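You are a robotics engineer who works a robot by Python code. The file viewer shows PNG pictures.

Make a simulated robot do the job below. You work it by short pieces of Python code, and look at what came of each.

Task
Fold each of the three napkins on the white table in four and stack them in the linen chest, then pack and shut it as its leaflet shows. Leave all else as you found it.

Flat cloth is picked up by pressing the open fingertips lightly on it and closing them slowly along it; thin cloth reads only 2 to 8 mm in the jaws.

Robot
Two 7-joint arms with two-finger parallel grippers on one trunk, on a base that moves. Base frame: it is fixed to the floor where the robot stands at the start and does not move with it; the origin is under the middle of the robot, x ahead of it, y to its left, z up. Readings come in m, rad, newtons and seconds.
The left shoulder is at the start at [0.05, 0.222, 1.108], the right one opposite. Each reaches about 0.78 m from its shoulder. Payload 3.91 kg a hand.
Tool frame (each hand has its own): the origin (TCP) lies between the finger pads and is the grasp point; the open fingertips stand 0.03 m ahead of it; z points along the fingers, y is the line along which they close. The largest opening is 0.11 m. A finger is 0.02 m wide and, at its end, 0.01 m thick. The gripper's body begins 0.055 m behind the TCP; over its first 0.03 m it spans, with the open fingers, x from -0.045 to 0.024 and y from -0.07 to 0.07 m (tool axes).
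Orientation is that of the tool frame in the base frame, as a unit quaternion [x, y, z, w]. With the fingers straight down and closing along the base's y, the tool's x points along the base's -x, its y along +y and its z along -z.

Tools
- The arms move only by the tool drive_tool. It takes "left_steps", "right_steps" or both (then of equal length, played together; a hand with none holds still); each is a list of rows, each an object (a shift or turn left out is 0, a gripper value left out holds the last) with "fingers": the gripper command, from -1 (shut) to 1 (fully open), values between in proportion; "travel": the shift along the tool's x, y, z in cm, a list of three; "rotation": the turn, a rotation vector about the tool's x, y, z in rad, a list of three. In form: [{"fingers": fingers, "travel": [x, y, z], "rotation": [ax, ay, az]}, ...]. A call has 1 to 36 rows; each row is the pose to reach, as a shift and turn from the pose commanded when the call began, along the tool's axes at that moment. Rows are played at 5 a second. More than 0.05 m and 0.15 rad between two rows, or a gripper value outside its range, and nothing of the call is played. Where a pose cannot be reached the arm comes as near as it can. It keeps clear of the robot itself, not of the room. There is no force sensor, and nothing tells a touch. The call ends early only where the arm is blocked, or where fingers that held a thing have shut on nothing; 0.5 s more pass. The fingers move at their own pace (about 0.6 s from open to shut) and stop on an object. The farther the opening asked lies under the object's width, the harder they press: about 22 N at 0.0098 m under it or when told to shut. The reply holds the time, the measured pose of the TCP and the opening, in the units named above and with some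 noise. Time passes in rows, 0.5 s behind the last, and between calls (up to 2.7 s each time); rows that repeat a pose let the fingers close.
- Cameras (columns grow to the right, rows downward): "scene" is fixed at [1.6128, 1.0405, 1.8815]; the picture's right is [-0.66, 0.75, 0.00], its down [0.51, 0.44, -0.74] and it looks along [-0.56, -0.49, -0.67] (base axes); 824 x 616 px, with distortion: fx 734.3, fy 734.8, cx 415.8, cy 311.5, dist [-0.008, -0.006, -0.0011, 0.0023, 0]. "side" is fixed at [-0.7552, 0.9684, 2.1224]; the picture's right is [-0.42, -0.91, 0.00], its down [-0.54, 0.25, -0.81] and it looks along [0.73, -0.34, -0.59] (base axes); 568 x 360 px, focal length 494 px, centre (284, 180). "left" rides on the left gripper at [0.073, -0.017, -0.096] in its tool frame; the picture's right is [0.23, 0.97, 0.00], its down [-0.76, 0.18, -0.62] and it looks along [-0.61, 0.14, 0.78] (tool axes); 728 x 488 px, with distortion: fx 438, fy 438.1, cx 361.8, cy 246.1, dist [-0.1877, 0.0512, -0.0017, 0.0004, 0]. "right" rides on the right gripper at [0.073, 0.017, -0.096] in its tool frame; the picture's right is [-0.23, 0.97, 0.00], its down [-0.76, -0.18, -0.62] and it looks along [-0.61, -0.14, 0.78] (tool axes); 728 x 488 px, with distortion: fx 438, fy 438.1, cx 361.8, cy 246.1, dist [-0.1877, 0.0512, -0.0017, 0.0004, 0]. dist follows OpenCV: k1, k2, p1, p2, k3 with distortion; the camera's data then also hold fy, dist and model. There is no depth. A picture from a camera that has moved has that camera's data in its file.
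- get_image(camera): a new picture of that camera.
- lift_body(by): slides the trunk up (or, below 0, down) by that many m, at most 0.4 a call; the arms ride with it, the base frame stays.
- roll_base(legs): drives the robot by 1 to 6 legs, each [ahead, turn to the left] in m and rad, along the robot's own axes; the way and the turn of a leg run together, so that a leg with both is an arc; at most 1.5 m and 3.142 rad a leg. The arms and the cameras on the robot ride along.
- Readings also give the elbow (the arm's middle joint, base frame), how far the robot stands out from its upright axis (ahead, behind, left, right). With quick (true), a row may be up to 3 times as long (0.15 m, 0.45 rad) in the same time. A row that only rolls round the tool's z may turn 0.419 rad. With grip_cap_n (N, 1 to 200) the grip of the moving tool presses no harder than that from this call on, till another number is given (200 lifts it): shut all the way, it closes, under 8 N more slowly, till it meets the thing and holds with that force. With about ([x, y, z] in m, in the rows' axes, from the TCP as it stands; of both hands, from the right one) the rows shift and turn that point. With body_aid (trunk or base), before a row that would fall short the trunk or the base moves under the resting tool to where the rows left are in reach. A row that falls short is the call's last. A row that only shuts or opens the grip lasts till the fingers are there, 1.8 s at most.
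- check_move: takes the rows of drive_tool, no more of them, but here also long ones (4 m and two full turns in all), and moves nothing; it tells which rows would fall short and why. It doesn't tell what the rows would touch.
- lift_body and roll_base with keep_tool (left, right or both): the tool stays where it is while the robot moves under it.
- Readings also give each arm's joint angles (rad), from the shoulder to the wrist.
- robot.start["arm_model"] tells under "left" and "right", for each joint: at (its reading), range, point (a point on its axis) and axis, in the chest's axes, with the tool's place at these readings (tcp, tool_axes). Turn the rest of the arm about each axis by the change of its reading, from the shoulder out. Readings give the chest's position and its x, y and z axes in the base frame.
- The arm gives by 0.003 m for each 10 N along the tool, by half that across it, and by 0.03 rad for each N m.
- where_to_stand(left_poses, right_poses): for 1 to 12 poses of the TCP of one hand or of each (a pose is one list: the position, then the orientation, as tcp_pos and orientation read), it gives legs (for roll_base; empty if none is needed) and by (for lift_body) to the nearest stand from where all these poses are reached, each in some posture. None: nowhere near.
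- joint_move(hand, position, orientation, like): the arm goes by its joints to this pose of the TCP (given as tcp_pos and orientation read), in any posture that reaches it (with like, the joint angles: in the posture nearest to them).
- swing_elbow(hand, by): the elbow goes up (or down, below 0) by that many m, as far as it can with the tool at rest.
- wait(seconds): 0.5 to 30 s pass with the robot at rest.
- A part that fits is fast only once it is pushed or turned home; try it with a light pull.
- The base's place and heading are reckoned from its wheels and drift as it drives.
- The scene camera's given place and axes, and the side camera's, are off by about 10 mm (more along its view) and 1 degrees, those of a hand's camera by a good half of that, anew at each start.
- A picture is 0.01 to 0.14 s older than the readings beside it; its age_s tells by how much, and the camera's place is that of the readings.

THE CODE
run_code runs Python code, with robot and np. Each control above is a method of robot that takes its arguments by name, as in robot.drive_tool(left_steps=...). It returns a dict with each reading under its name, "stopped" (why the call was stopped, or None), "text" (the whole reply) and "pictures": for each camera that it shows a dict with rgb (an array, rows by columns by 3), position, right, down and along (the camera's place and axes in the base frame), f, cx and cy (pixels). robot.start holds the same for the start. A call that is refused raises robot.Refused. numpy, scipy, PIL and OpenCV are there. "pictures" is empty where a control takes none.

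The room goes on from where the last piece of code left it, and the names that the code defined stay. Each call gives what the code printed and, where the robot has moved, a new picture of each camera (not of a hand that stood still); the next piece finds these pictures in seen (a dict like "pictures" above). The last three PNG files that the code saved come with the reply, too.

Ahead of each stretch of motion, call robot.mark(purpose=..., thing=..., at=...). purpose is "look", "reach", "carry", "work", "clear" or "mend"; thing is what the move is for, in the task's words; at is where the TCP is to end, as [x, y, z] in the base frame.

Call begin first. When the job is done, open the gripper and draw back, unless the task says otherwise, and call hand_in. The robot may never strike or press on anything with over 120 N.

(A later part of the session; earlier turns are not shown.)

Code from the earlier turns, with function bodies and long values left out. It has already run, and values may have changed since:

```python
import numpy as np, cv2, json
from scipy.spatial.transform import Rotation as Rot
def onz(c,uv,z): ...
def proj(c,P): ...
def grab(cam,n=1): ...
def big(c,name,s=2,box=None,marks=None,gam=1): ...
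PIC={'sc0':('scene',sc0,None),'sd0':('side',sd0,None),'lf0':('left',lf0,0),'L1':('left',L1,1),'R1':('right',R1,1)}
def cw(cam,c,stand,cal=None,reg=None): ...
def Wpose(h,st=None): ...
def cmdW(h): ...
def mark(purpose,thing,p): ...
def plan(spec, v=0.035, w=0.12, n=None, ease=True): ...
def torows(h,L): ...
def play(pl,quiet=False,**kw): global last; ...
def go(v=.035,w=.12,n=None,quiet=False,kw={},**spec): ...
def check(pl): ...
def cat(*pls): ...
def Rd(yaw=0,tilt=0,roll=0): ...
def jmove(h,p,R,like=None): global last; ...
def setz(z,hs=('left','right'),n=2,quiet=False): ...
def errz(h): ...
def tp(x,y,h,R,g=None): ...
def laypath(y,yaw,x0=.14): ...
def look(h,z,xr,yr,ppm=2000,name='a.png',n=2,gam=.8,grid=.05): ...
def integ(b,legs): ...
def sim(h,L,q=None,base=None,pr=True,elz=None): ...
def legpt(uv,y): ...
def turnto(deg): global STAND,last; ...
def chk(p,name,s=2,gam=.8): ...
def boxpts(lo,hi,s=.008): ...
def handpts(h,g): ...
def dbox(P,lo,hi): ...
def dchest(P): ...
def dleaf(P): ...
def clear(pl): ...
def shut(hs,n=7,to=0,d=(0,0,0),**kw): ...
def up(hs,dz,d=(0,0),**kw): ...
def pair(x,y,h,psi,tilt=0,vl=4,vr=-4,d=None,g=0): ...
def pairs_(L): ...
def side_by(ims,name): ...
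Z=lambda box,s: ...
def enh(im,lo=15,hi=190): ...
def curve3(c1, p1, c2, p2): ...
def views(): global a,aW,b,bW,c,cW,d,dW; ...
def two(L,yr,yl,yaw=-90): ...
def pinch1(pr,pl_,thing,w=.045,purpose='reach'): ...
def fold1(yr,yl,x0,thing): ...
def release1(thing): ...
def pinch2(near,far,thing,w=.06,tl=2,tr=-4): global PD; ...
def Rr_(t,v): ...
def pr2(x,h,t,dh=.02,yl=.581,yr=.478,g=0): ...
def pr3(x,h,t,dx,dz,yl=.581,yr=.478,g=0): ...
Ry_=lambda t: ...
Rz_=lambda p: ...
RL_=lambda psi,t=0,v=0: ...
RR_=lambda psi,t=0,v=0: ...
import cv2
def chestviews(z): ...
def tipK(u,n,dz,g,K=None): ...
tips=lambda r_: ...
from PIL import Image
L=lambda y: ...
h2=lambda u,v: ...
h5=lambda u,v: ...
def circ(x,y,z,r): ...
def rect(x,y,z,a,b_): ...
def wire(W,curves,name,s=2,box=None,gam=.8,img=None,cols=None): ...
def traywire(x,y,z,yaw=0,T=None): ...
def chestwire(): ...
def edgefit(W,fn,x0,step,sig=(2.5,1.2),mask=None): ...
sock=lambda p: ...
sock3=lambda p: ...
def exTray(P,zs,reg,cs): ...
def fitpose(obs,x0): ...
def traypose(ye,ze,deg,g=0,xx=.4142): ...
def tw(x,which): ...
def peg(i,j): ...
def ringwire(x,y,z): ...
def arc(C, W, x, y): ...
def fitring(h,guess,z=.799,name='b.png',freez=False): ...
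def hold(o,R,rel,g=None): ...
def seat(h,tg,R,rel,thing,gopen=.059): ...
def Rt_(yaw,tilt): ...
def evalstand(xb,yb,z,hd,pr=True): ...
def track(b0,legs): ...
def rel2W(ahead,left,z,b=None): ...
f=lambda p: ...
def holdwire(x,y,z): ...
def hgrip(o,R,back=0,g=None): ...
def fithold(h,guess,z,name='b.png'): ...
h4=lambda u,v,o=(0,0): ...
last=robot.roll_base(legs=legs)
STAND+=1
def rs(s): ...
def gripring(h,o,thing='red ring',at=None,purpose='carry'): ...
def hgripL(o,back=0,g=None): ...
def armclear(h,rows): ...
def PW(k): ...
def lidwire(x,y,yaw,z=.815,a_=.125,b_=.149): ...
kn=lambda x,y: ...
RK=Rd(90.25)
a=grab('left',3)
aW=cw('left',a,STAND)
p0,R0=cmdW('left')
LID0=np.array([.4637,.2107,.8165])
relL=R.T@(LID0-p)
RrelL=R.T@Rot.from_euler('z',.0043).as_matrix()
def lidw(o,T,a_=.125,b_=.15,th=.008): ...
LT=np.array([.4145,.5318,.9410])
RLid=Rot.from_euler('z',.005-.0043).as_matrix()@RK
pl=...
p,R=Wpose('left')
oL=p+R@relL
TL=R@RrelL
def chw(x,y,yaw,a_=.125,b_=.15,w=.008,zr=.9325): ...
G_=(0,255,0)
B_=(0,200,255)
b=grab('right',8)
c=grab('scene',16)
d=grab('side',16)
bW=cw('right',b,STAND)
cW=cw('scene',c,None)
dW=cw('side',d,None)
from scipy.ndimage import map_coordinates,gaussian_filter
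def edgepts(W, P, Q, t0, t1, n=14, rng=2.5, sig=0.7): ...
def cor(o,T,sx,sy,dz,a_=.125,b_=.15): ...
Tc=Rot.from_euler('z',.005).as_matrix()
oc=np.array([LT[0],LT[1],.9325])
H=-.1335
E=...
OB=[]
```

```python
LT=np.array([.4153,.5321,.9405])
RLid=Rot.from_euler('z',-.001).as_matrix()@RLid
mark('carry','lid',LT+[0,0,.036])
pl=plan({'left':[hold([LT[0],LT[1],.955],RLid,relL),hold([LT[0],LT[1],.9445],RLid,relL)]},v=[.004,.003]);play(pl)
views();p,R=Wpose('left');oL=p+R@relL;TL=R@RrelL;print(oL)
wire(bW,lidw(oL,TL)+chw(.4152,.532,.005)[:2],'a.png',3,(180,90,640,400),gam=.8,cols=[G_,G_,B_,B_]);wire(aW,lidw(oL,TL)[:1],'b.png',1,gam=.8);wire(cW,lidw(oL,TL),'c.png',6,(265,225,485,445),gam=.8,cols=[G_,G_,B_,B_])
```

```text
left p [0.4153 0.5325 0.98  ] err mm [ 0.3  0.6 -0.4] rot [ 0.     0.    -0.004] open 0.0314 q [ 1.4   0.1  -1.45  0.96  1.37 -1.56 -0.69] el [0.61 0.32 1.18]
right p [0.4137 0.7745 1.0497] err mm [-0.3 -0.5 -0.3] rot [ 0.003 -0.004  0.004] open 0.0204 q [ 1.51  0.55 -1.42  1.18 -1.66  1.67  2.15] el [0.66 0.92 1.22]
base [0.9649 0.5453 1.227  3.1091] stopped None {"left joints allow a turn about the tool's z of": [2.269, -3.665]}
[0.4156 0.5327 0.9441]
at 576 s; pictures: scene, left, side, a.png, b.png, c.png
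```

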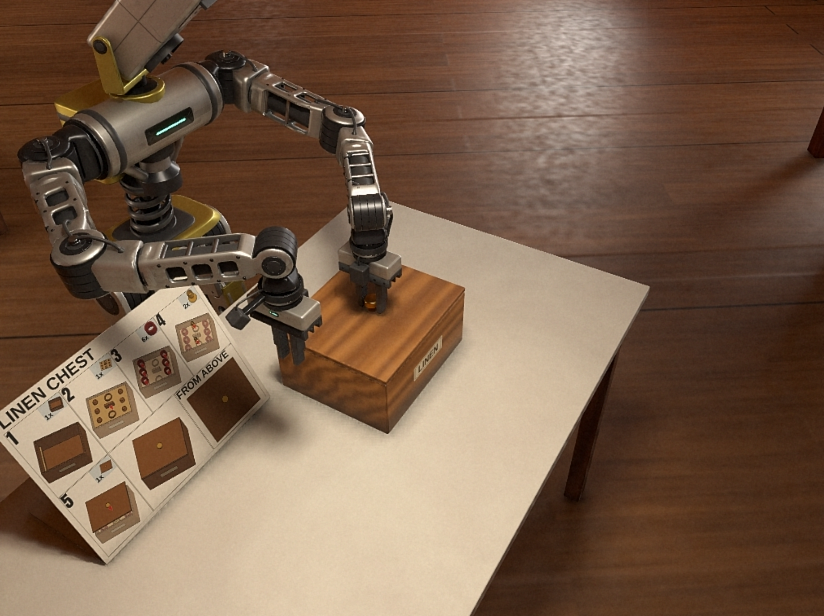

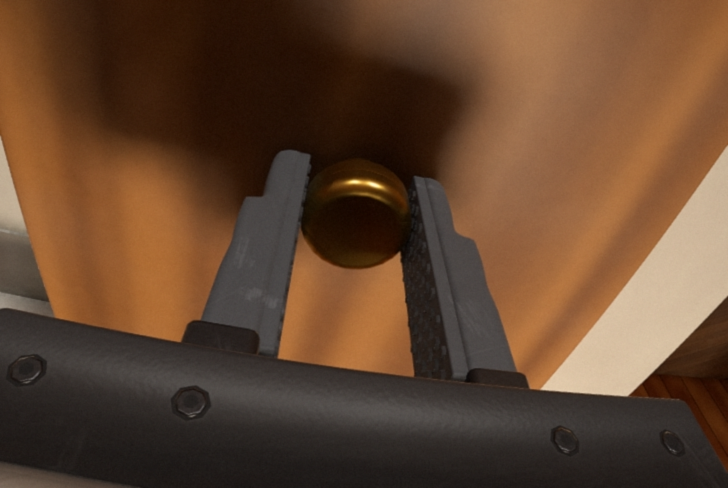

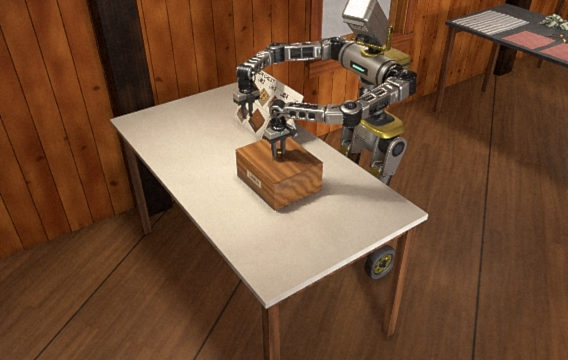

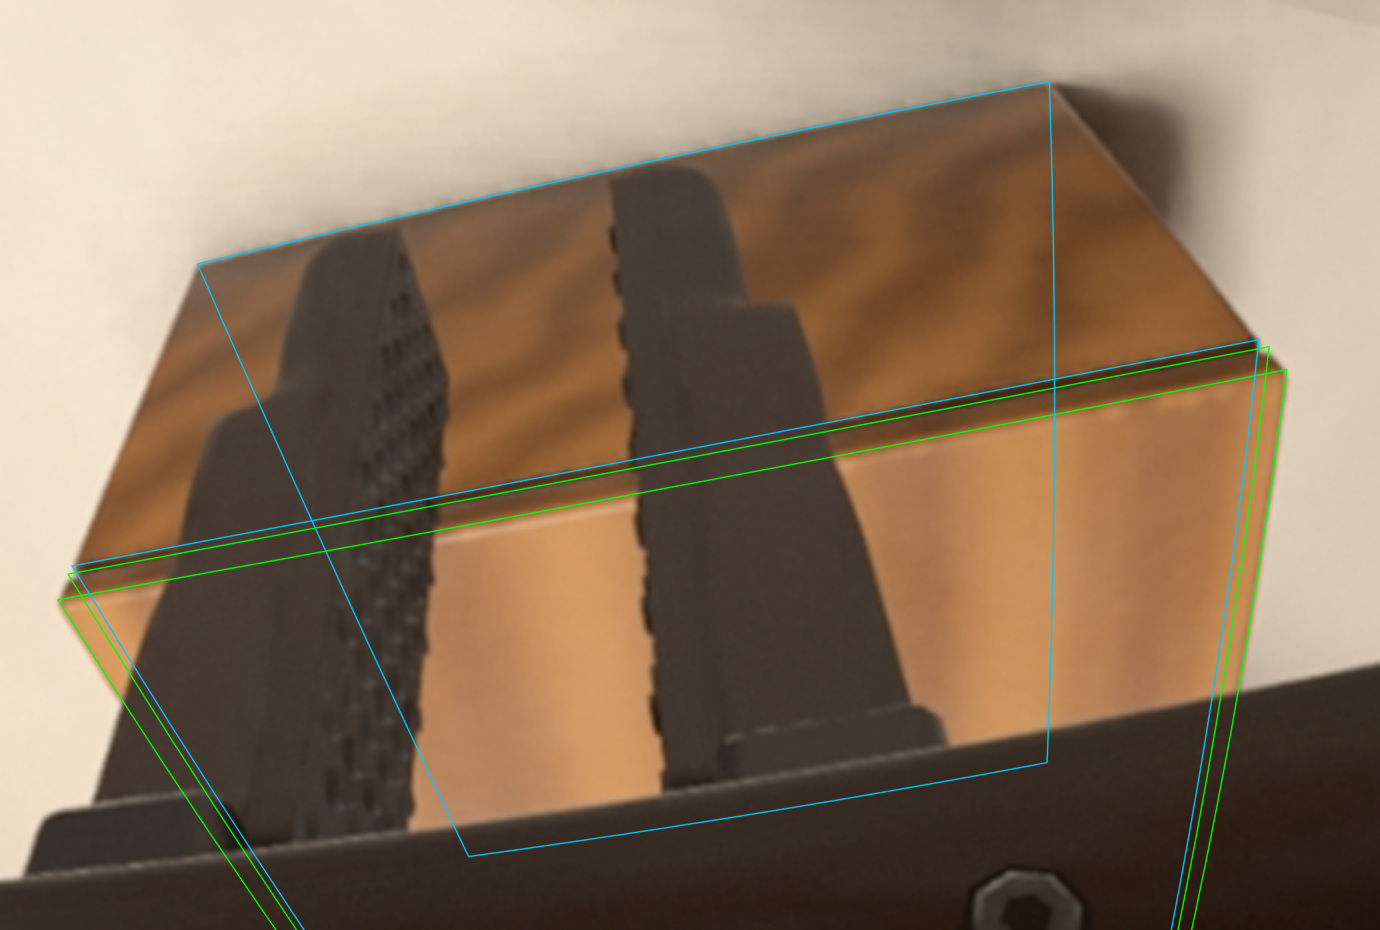

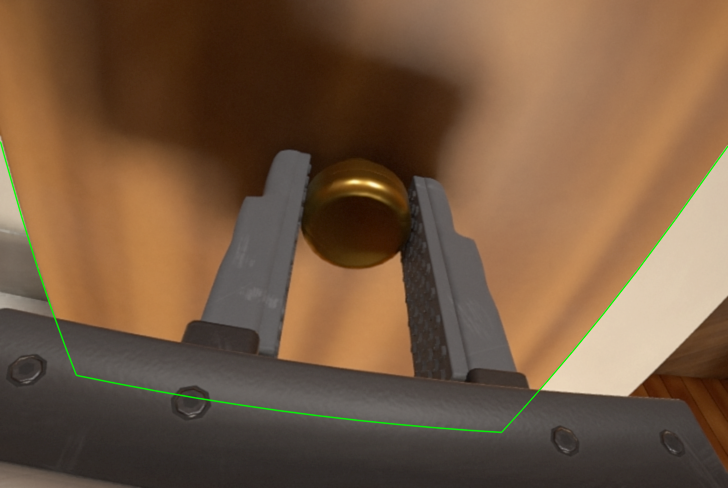

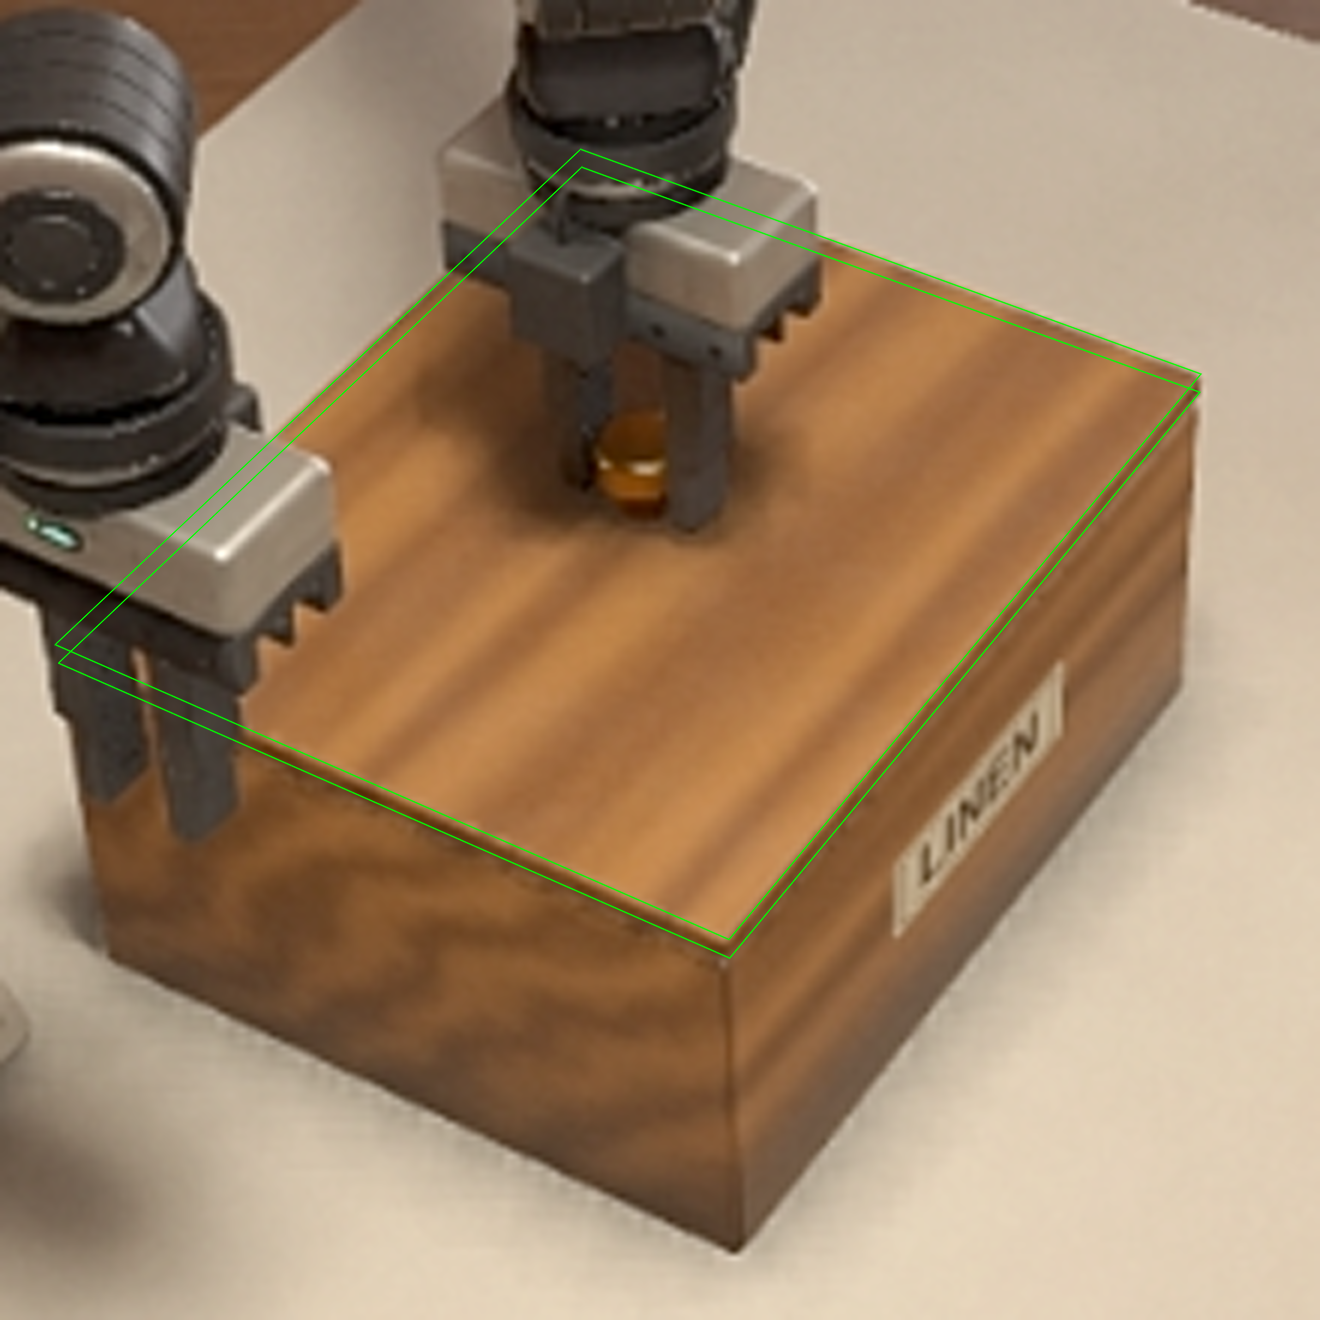

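```python
pl=plan({'left':[hold([LT[0]-.0002,LT[1]-.0003,.9385],RLid,relL)]},v=[.0025]);play(pl)
views();p,R=Wpose('left');oL=p+R@relL;TL=R@RrelL;print(oL)
big(b,'a.png',3,(180,90,640,400),gam=.8);wire(aW,lidw(oL,TL)[:1],'b.png',1,gam=.8);big(c,'c.png',6,(265,225,485,445),gam=.8)
```

```text
left p [0.4149 0.5321 0.9793] err mm [0.1 0.5 4.9] rot [ 0.     0.    -0.004] open 0.0314 q [ 1.4   0.1  -1.45  0.95  1.37 -1.56 -0.7 ] el [0.61 0.32 1.18]
right p [0.4144 0.7743 1.0503] err mm [ 0.4 -0.7  0.3] rot [ 0.004 -0.002  0.004] open 0.0204 q [ 1.51  0.55 -1.42  1.18 -1.66  1.67  2.15] el [0.66 0.92 1.22]
base [0.9659 0.5453 1.2272 3.1091] stopped None {"left joints allow a turn about the tool's z of": [2.269, -3.665]}
[0.4152 0.5323 0.9434]
at 577 s; pictures: scene, side, a.png, b.png, c.png
```

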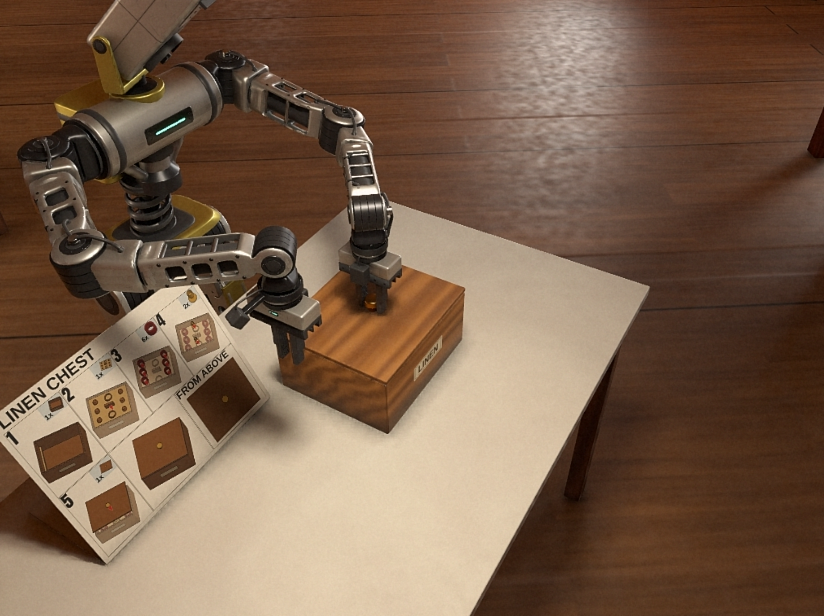

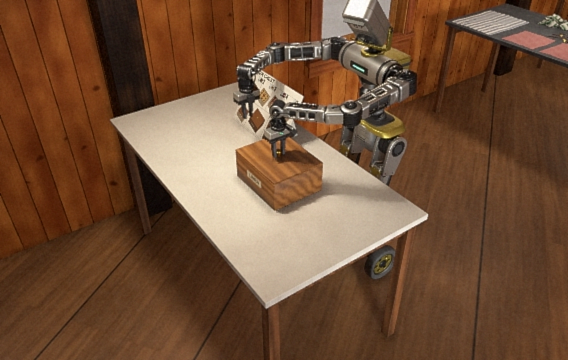

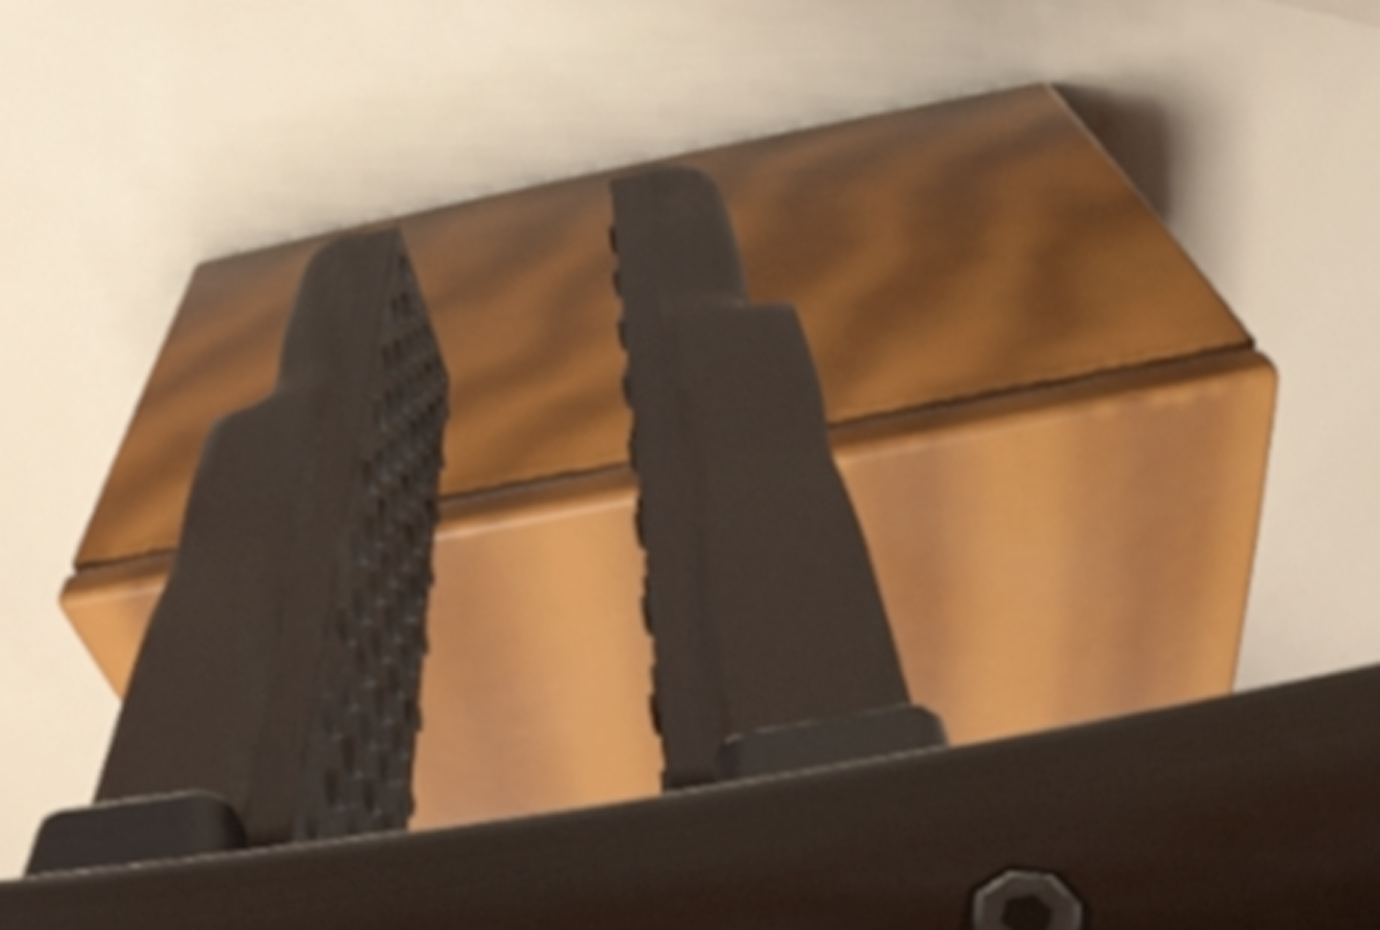

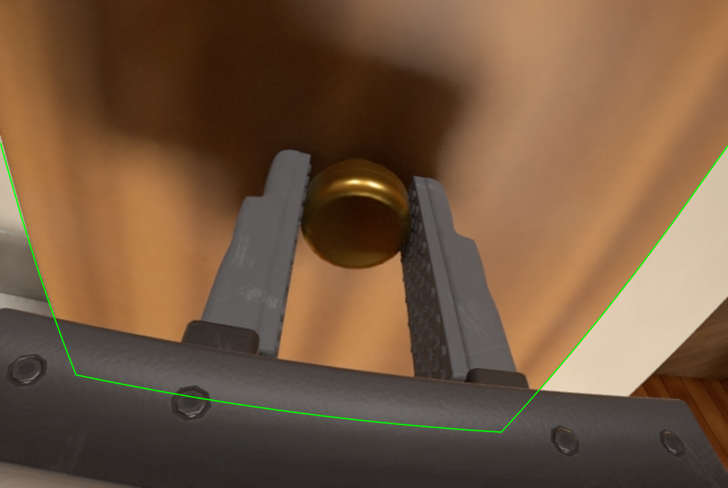

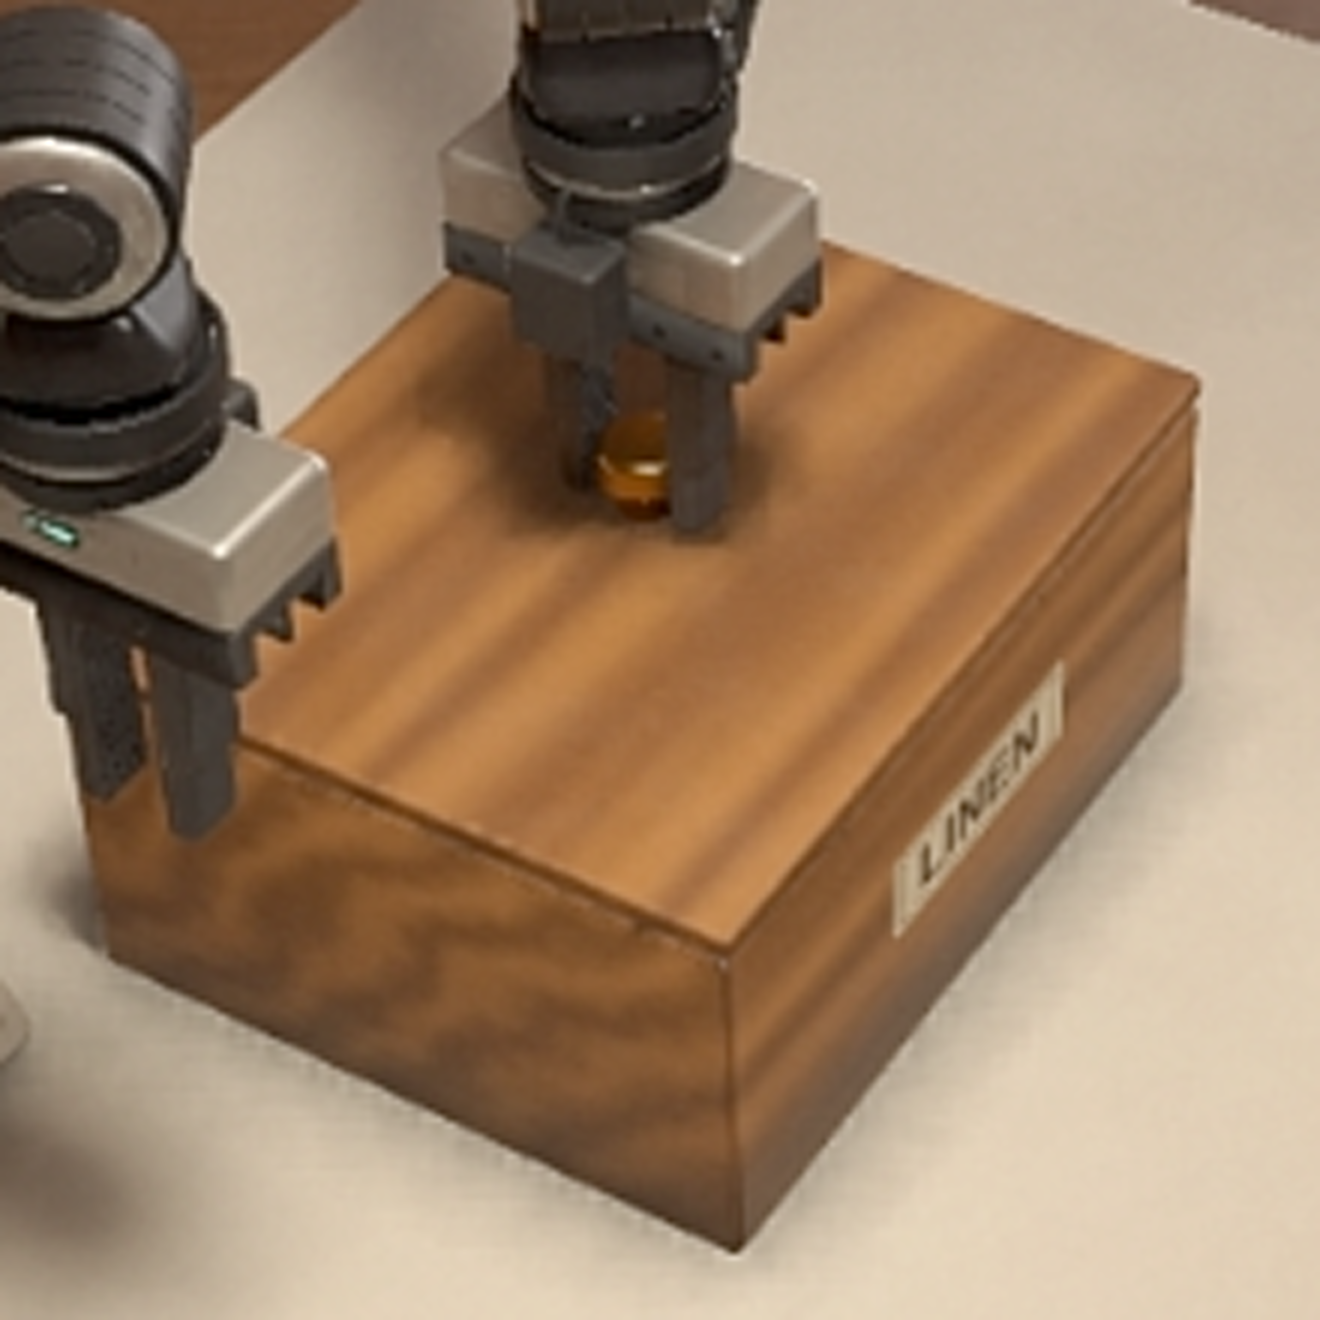

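```python
b=grab('right',12);bW=cw('right',b,STAND);PIC['R21']=('right',b,STAND)
R19=PW('R19')
bx=(570,185,620,235)
A_=big(R19,None,14,bx,gam=.7);B2=big(b,None,14,bx,gam=.7)
zs=[.930,.935,.940,.945]
def ticks(W,im,bx,s,x,y):
    im=im.copy()
    for z in zs:
        u=(proj(W,np.array([[x,y,z]]))[0]-np.array(bx[:2])+.5)*s-.5
        cv2.drawMarker(im,tuple(u.round().astype(int).tolist()),(0,255,0),cv2.MARKER_CROSS,9,1);cv2.putText(im,f'{z:.3f}',(int(u[0])+8,int(u[1])+4),0,.45,(0,90,0),1)
    return im
cx_=cor([.4152,.532,0],Tc,1,1,0)
Image.fromarray(np.hstack([ticks(R19,A_,bx,14,*cx_[:2]),ticks(bW,B2,bx,14,*cx_[:2])])).save('a.png')
bx=(190,260,240,310);cx_=cor([.4152,.532,0],Tc,-1,1,0)
Image.fromarray(np.hstack([ticks(R19,big(R19,None,14,bx,gam=.7),bx,14,*cx_[:2]),ticks(bW,big(b,None,14,bx,gam=.7),bx,14,*cx_[:2])])).save('b.png')
```

```text
R19 ['right', <class 'dict'>, 12]
at 577 s; pictures: a.png, b.png
```

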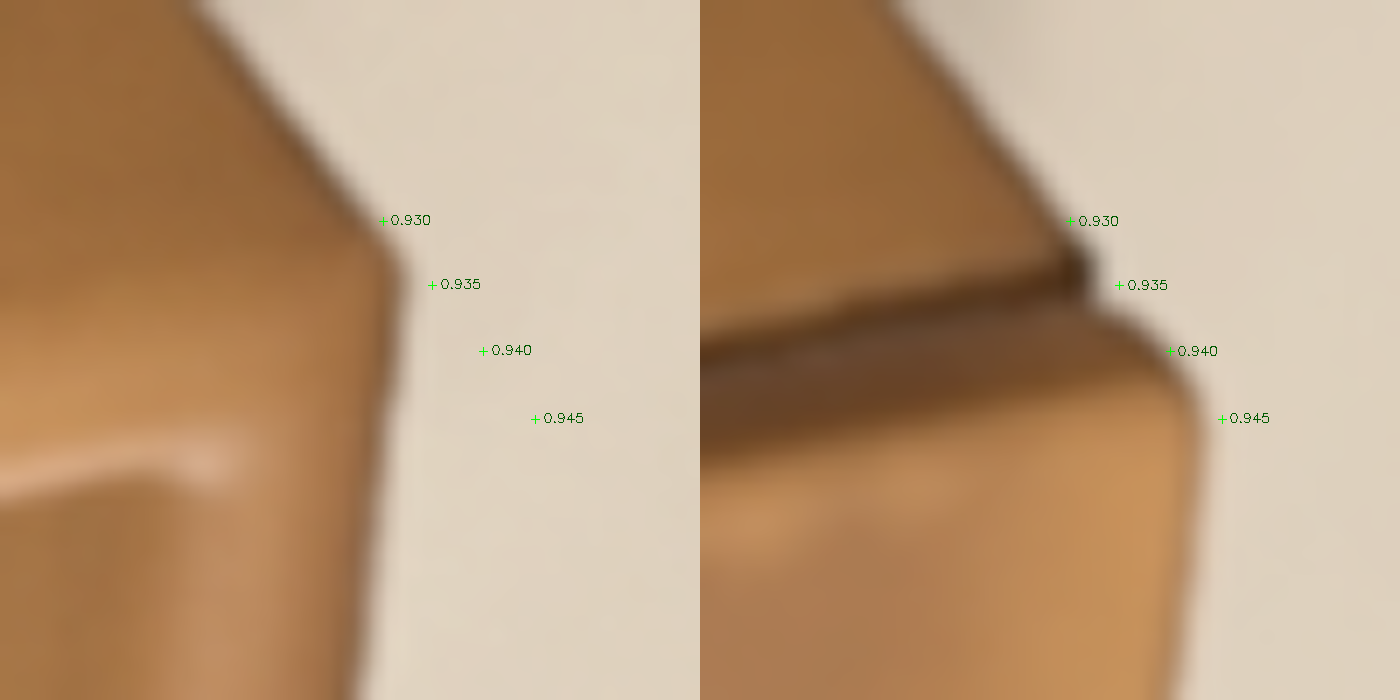

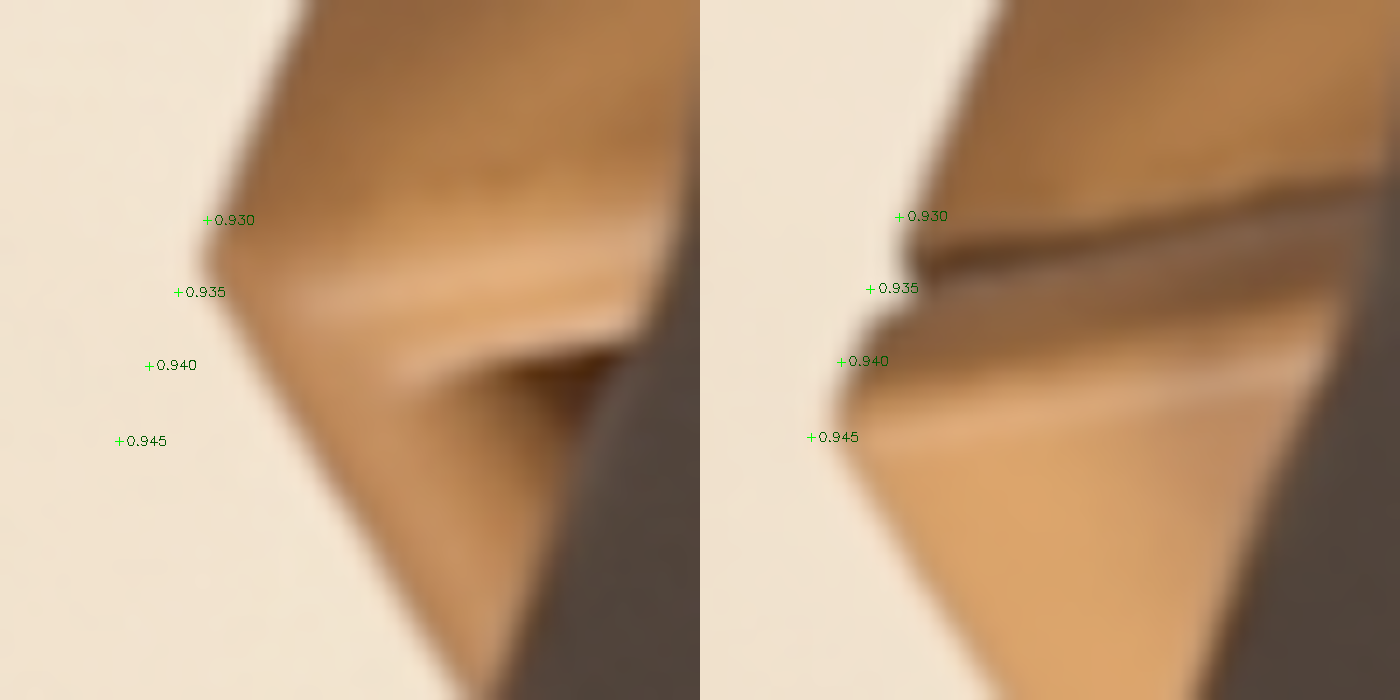

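```python
p0,R0=cmdW('left');pr,Rr_=cmdW('right')
pl=plan({'left':[(p0+[0,0,.0045],R0,.03),(p0+[0,0,.006],R0,.06),(p0+[0,0,.055],R0,.075),tp(.47,.42,.27,R0,.10),tp(.53,.30,.28,R0,.108)],
         'right':[(pr,Rr_,.03),(pr,Rr_,.05),(pr+[0,.003,.02],Rr_,.07),(pr+[0,.015,.06],Rr_,.10),(pr+[0,.025,.08],Rr_,.108)]},v=[.004,.001,.018,.032,.035])
check(pl);clear(pl);print(min(x[0] for x in armclear('right',pl['right'])),armclear('left',pl['left'])[-1])
print([(np.round(r[0],3).tolist(),round(r[2],3)) for r in pl['left']])
```

```text
15 every row is in reach
{'hh': (0.1483, 2), 'ch': (0.0769, 3), 'leaf': (0.1614, 0), 'zmin': (0.9468, 0)}
0.151 (0.485, [0.72, 0.1, 1.22], 1.84)
[([0.415, 0.532, 0.977], np.float64(0.02)), ([0.415, 0.532, 0.979], np.float64(0.037)), ([0.415, 0.532, 0.98], np.float64(0.056)), ([0.415, 0.532, 0.988], np.float64(0.064)), ([0.415, 0.532, 1.009], np.float64(0.07)), ([0.415, 0.532, 1.03], np.float64(0.075)), ([0.419, 0.522, 1.048], np.float64(0.081)), ([0.431, 0.499, 1.067], np.float64(0.086)), ([0.446, 0.468, 1.084], np.float64(0.091)), ([0.462, 0.436, 1.096], np.float64(0.097)), ([0.476, 0.408, 1.102], np.float64(0.101)), ([0.49, 0.379, 1.106], np.float64(0.103)), ([0.506, 0.349, 1.108], np.float64(0.105)), ([0.522, 0.316, 1.11], np.float64(0.107)), ([0.53, 0.3, 1.11], np.float64(0.108))]
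at 577 s; pictures: scene, side
```

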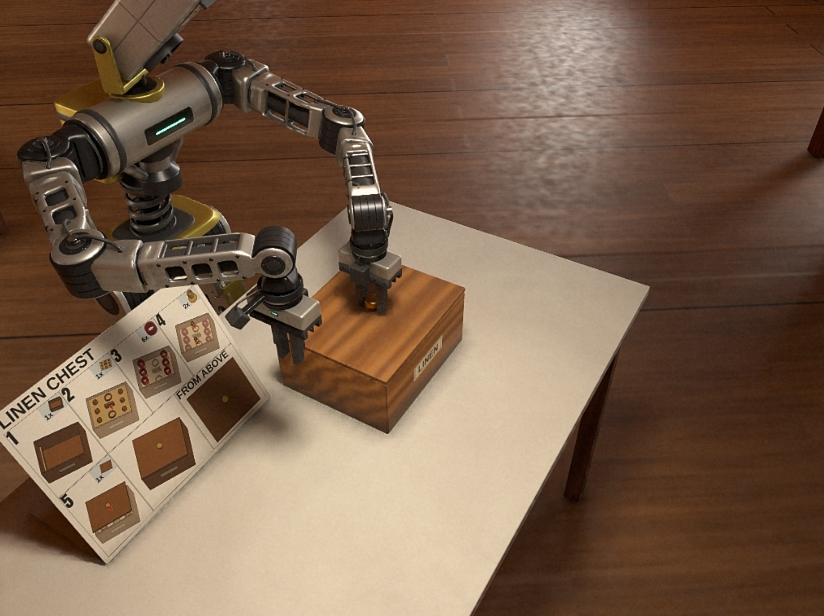

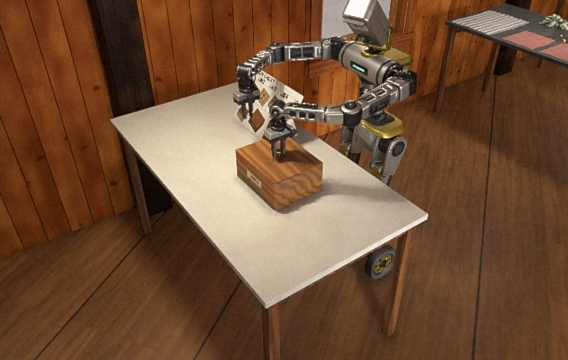

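```python
mark('clear','lid',[.53,.30,1.11])
play({'left':[(p0+[0,0,.003],R0,.03),(p0+[0,0,.005],R0,.056)]},quiet=True);print(last['left_opening'])
assert last['left_opening']>.04
pl=plan({'left':[(p0+[0,0,.055],R0,.07),tp(.47,.42,.27,R0,.10),tp(.53,.30,.28,R0,.108)],
         'right':[(pr+[0,.003,.02],Rr_,.06),(pr+[0,.015,.06],Rr_,.10),(pr+[0,.025,.08],Rr_,.108)]},v=[.018,.032,.035]);play(pl)
views()
oL=np.array([.4152,.5323,.9438])
wire(bW,lidw(oL,Tc)+chw(.4152,.532,.005)[:2],'a.png',2,gam=.8,cols=[G_,G_,B_,B_]);big(a,'b.png',2,gam=.8);big(c,'c.png',6,(265,225,485,445),gam=.8)
```

```text
0.0562
left p [0.5304 0.2998 1.1098] err mm [ 0.4 -0.2 -0.2] rot [ 0.004  0.002 -0.004] open 0.108 q [ 1.51  0.98 -1.26  1.85  1.61 -1.83 -0.67] el [0.72 0.09 1.22]
right p [0.4142 0.7994 1.1308] err mm [ 0.2 -0.6  0.8] rot [-0.002  0.002  0.004] open 0.108 q [ 1.66  0.57 -1.4   1.12 -1.6   1.8   2.09] el [0.67 0.92 1.25]
base [0.9654 0.5453 1.2285 3.1091] stopped None {"left joints allow a turn about the tool's z of": [2.269, -3.665], "right joints allow a turn about the tool's z of": [0.873, -5.061]}
at 580 s; pictures: scene, right, left, side, a.png, b.png, c.png
```

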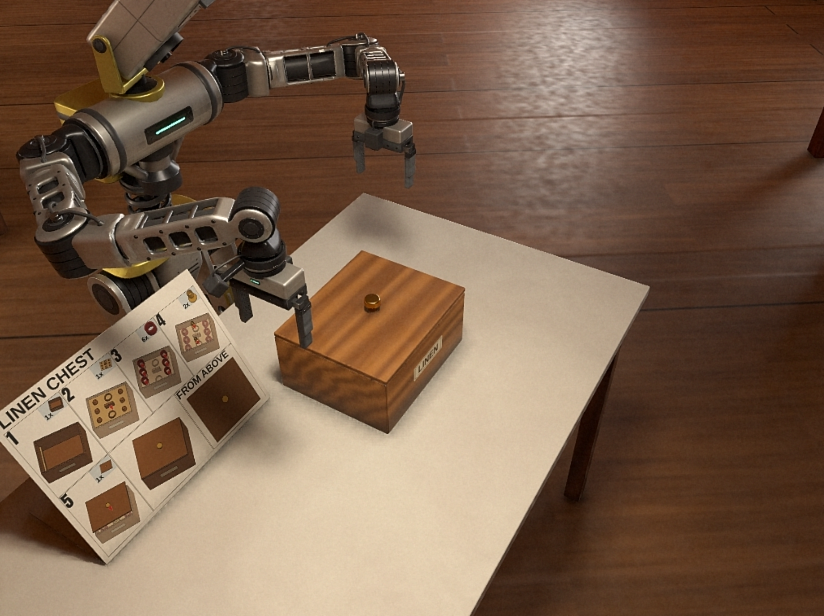

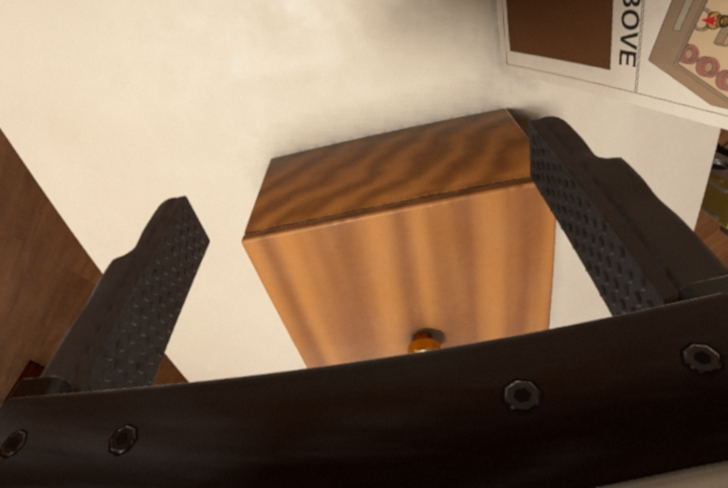

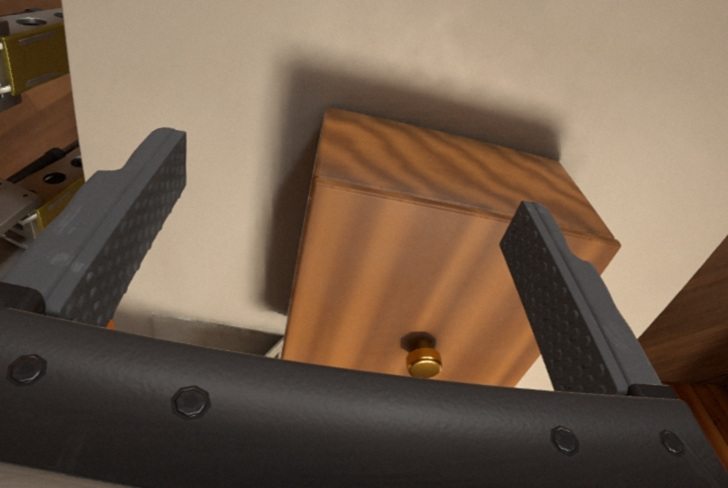

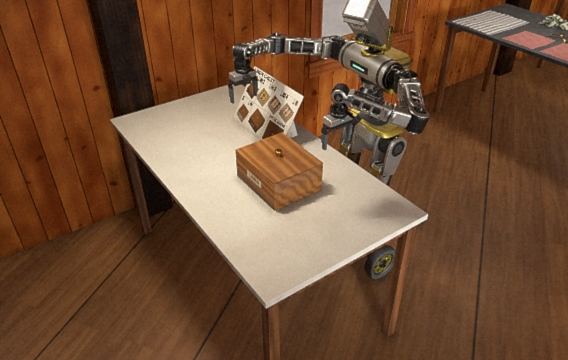

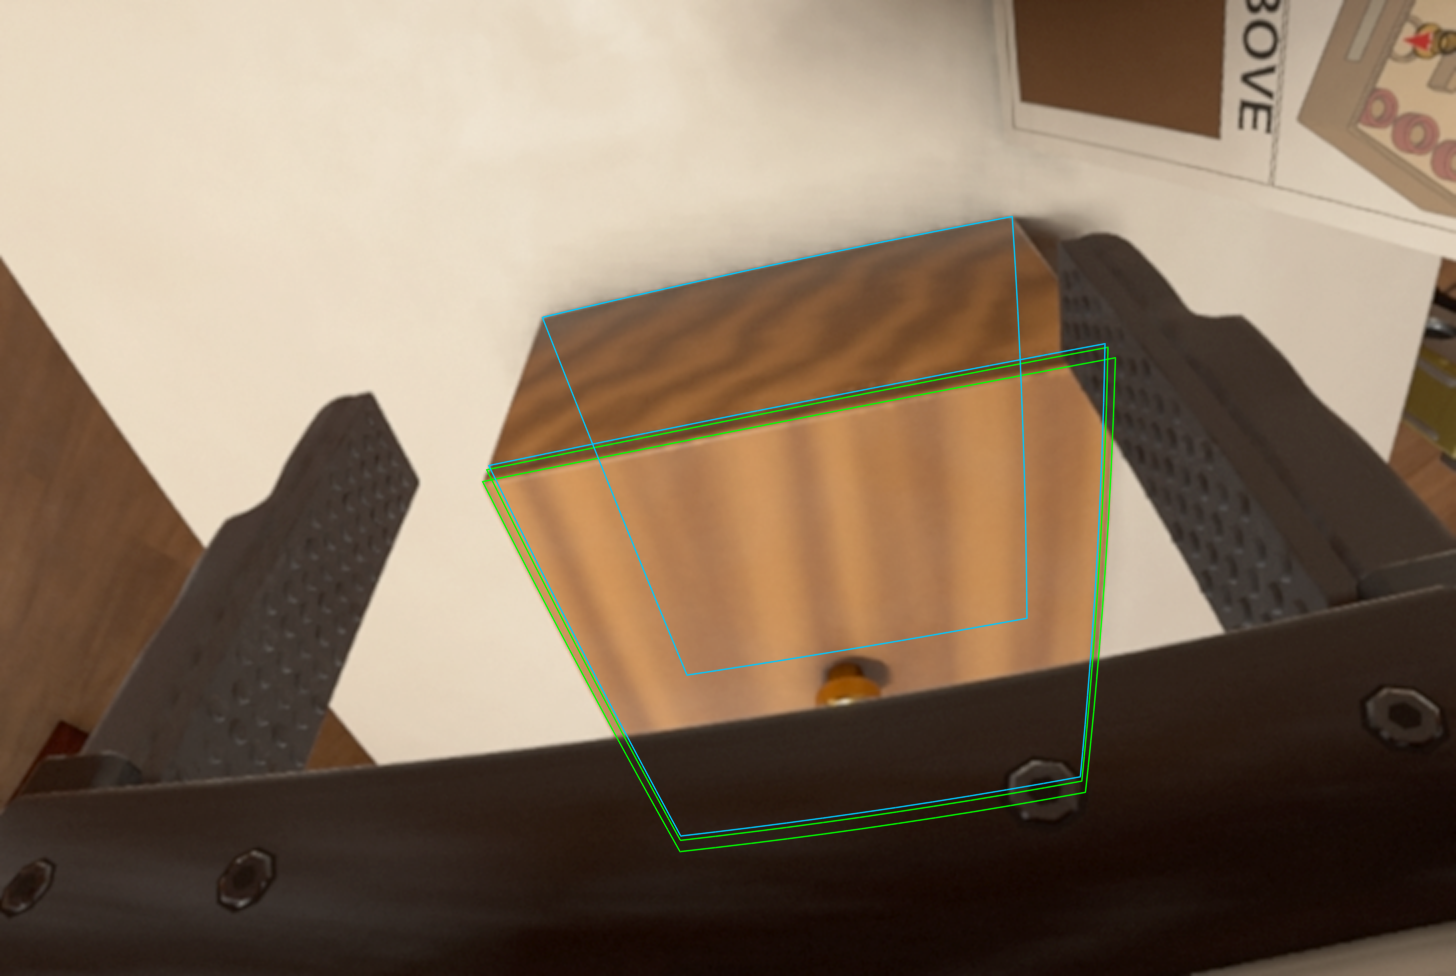

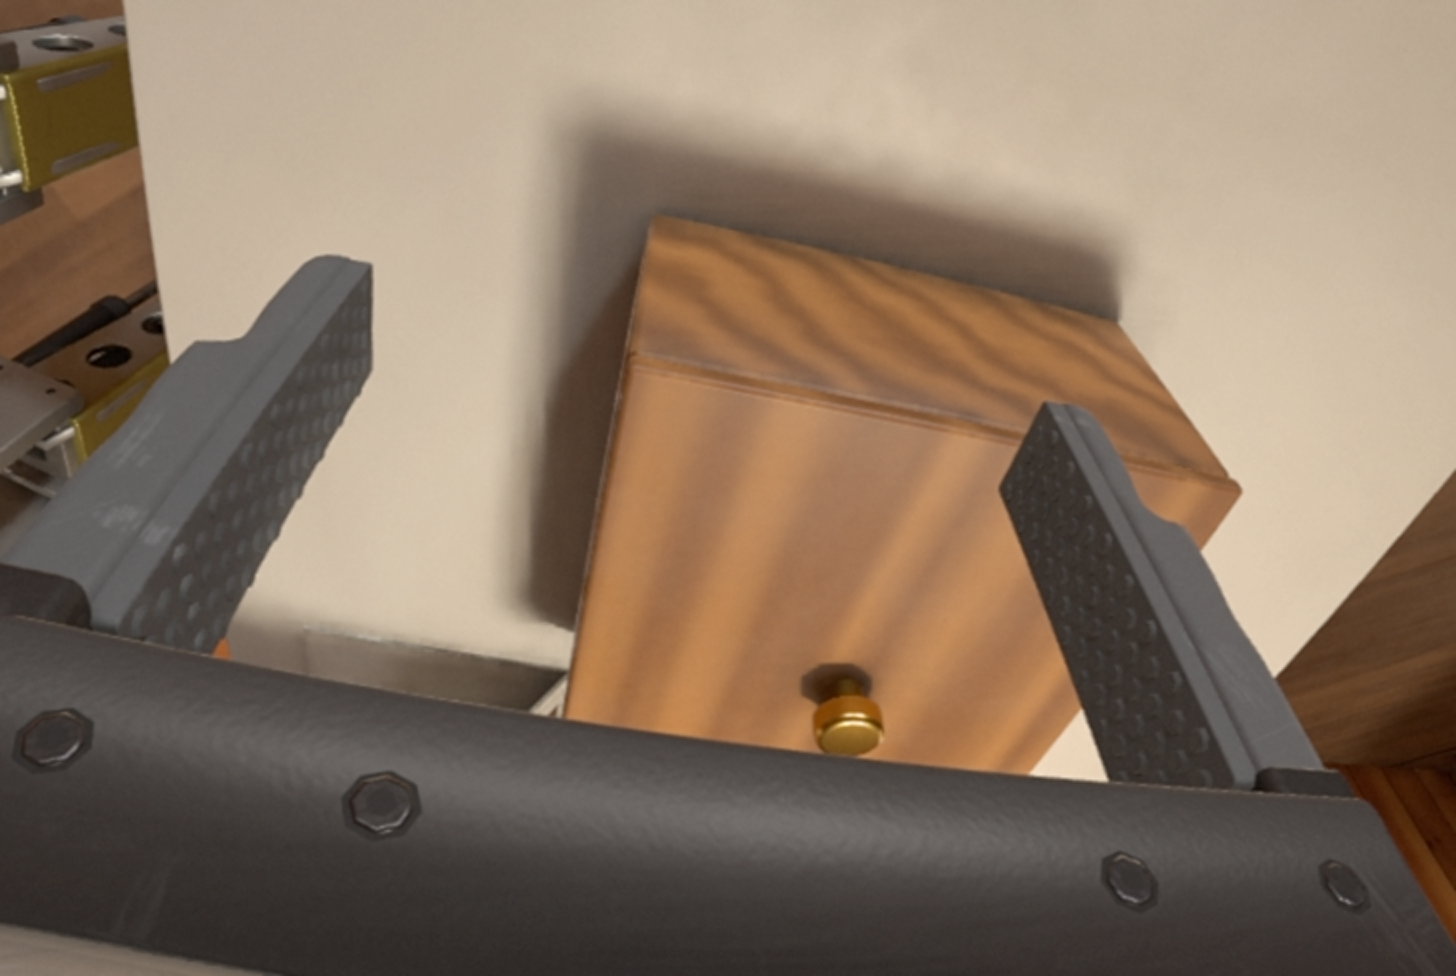

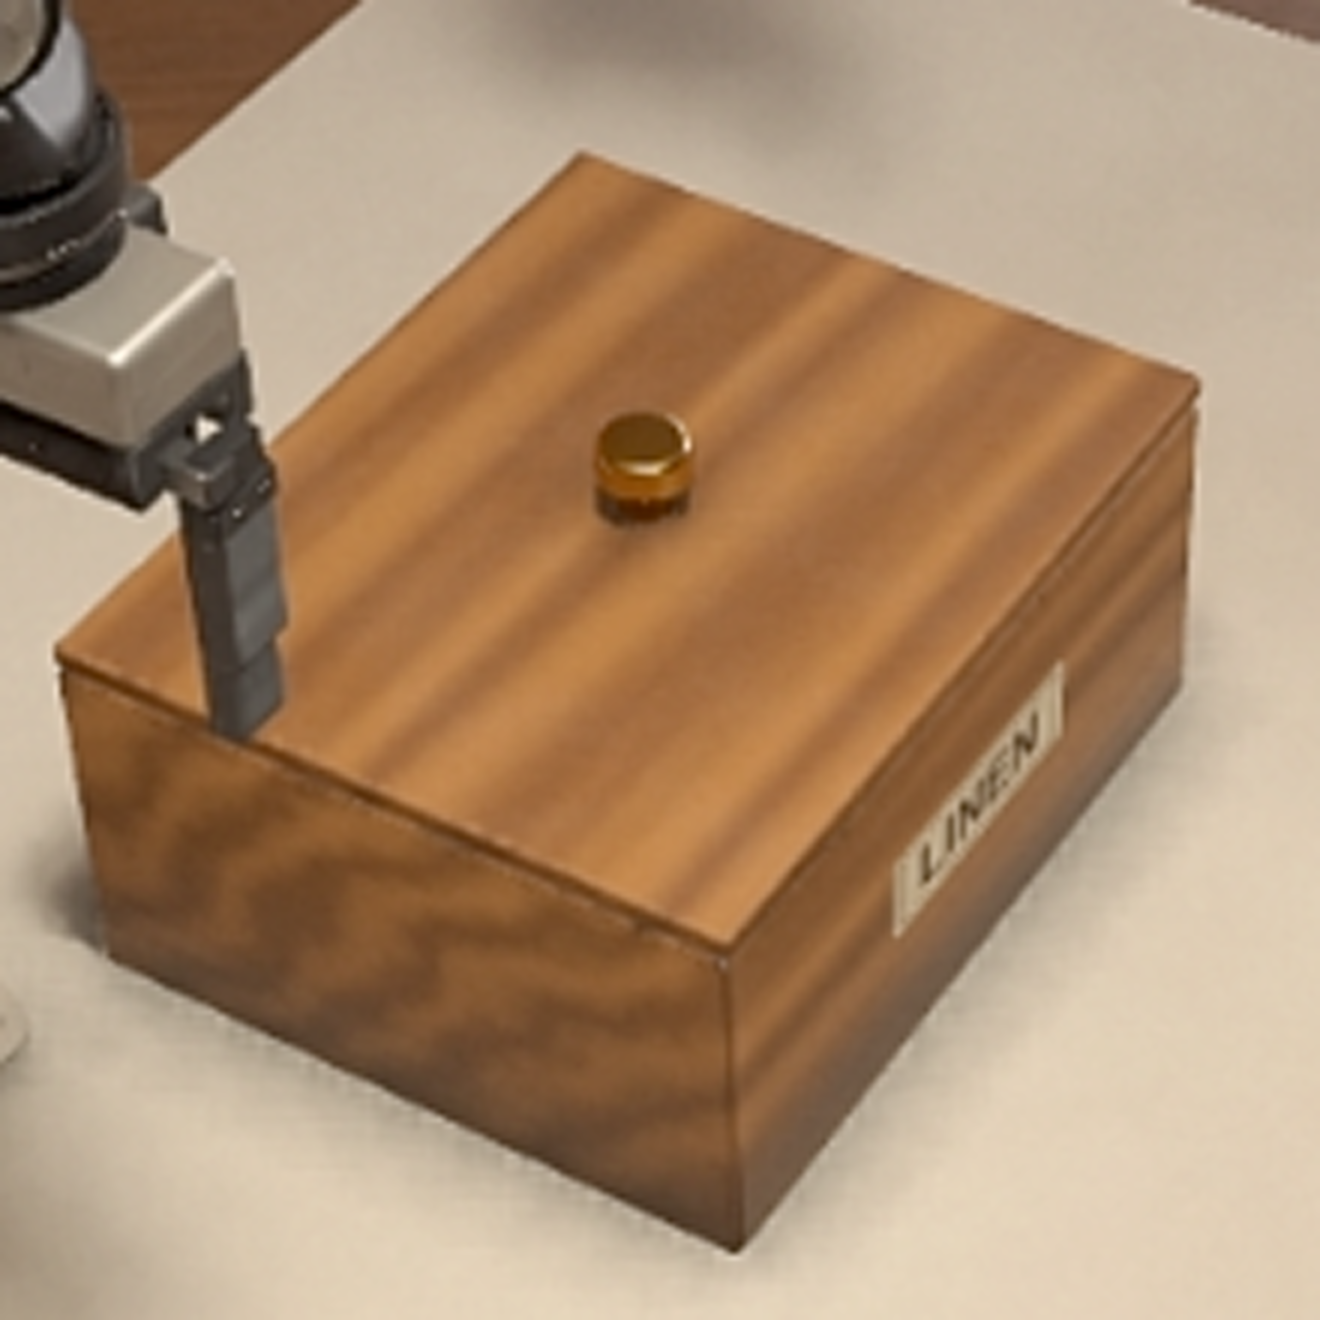

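```python
g0=lambda k:[x for x in PIC[k] if isinstance(x,dict)][0]['rgb'] if not isinstance(PIC[k],dict) else PIC[k]['rgb']
Image.fromarray(np.hstack([g0('sc0'),c['rgb']])).save('a.png')
Image.fromarray(cv2.resize(np.hstack([g0('sd0'),d['rgb']]),None,fx=1.5,fy=1.5,interpolation=cv2.INTER_CUBIC)).save('b.png')
print('orange speck ray hits table plane at',onz(aW,np.array([[111.,326.]]),.799))
```

```text
orange speck ray hits table plane at [[0.7991 0.7768 0.799 ]]
at 580 s; pictures: a.png, b.png
```

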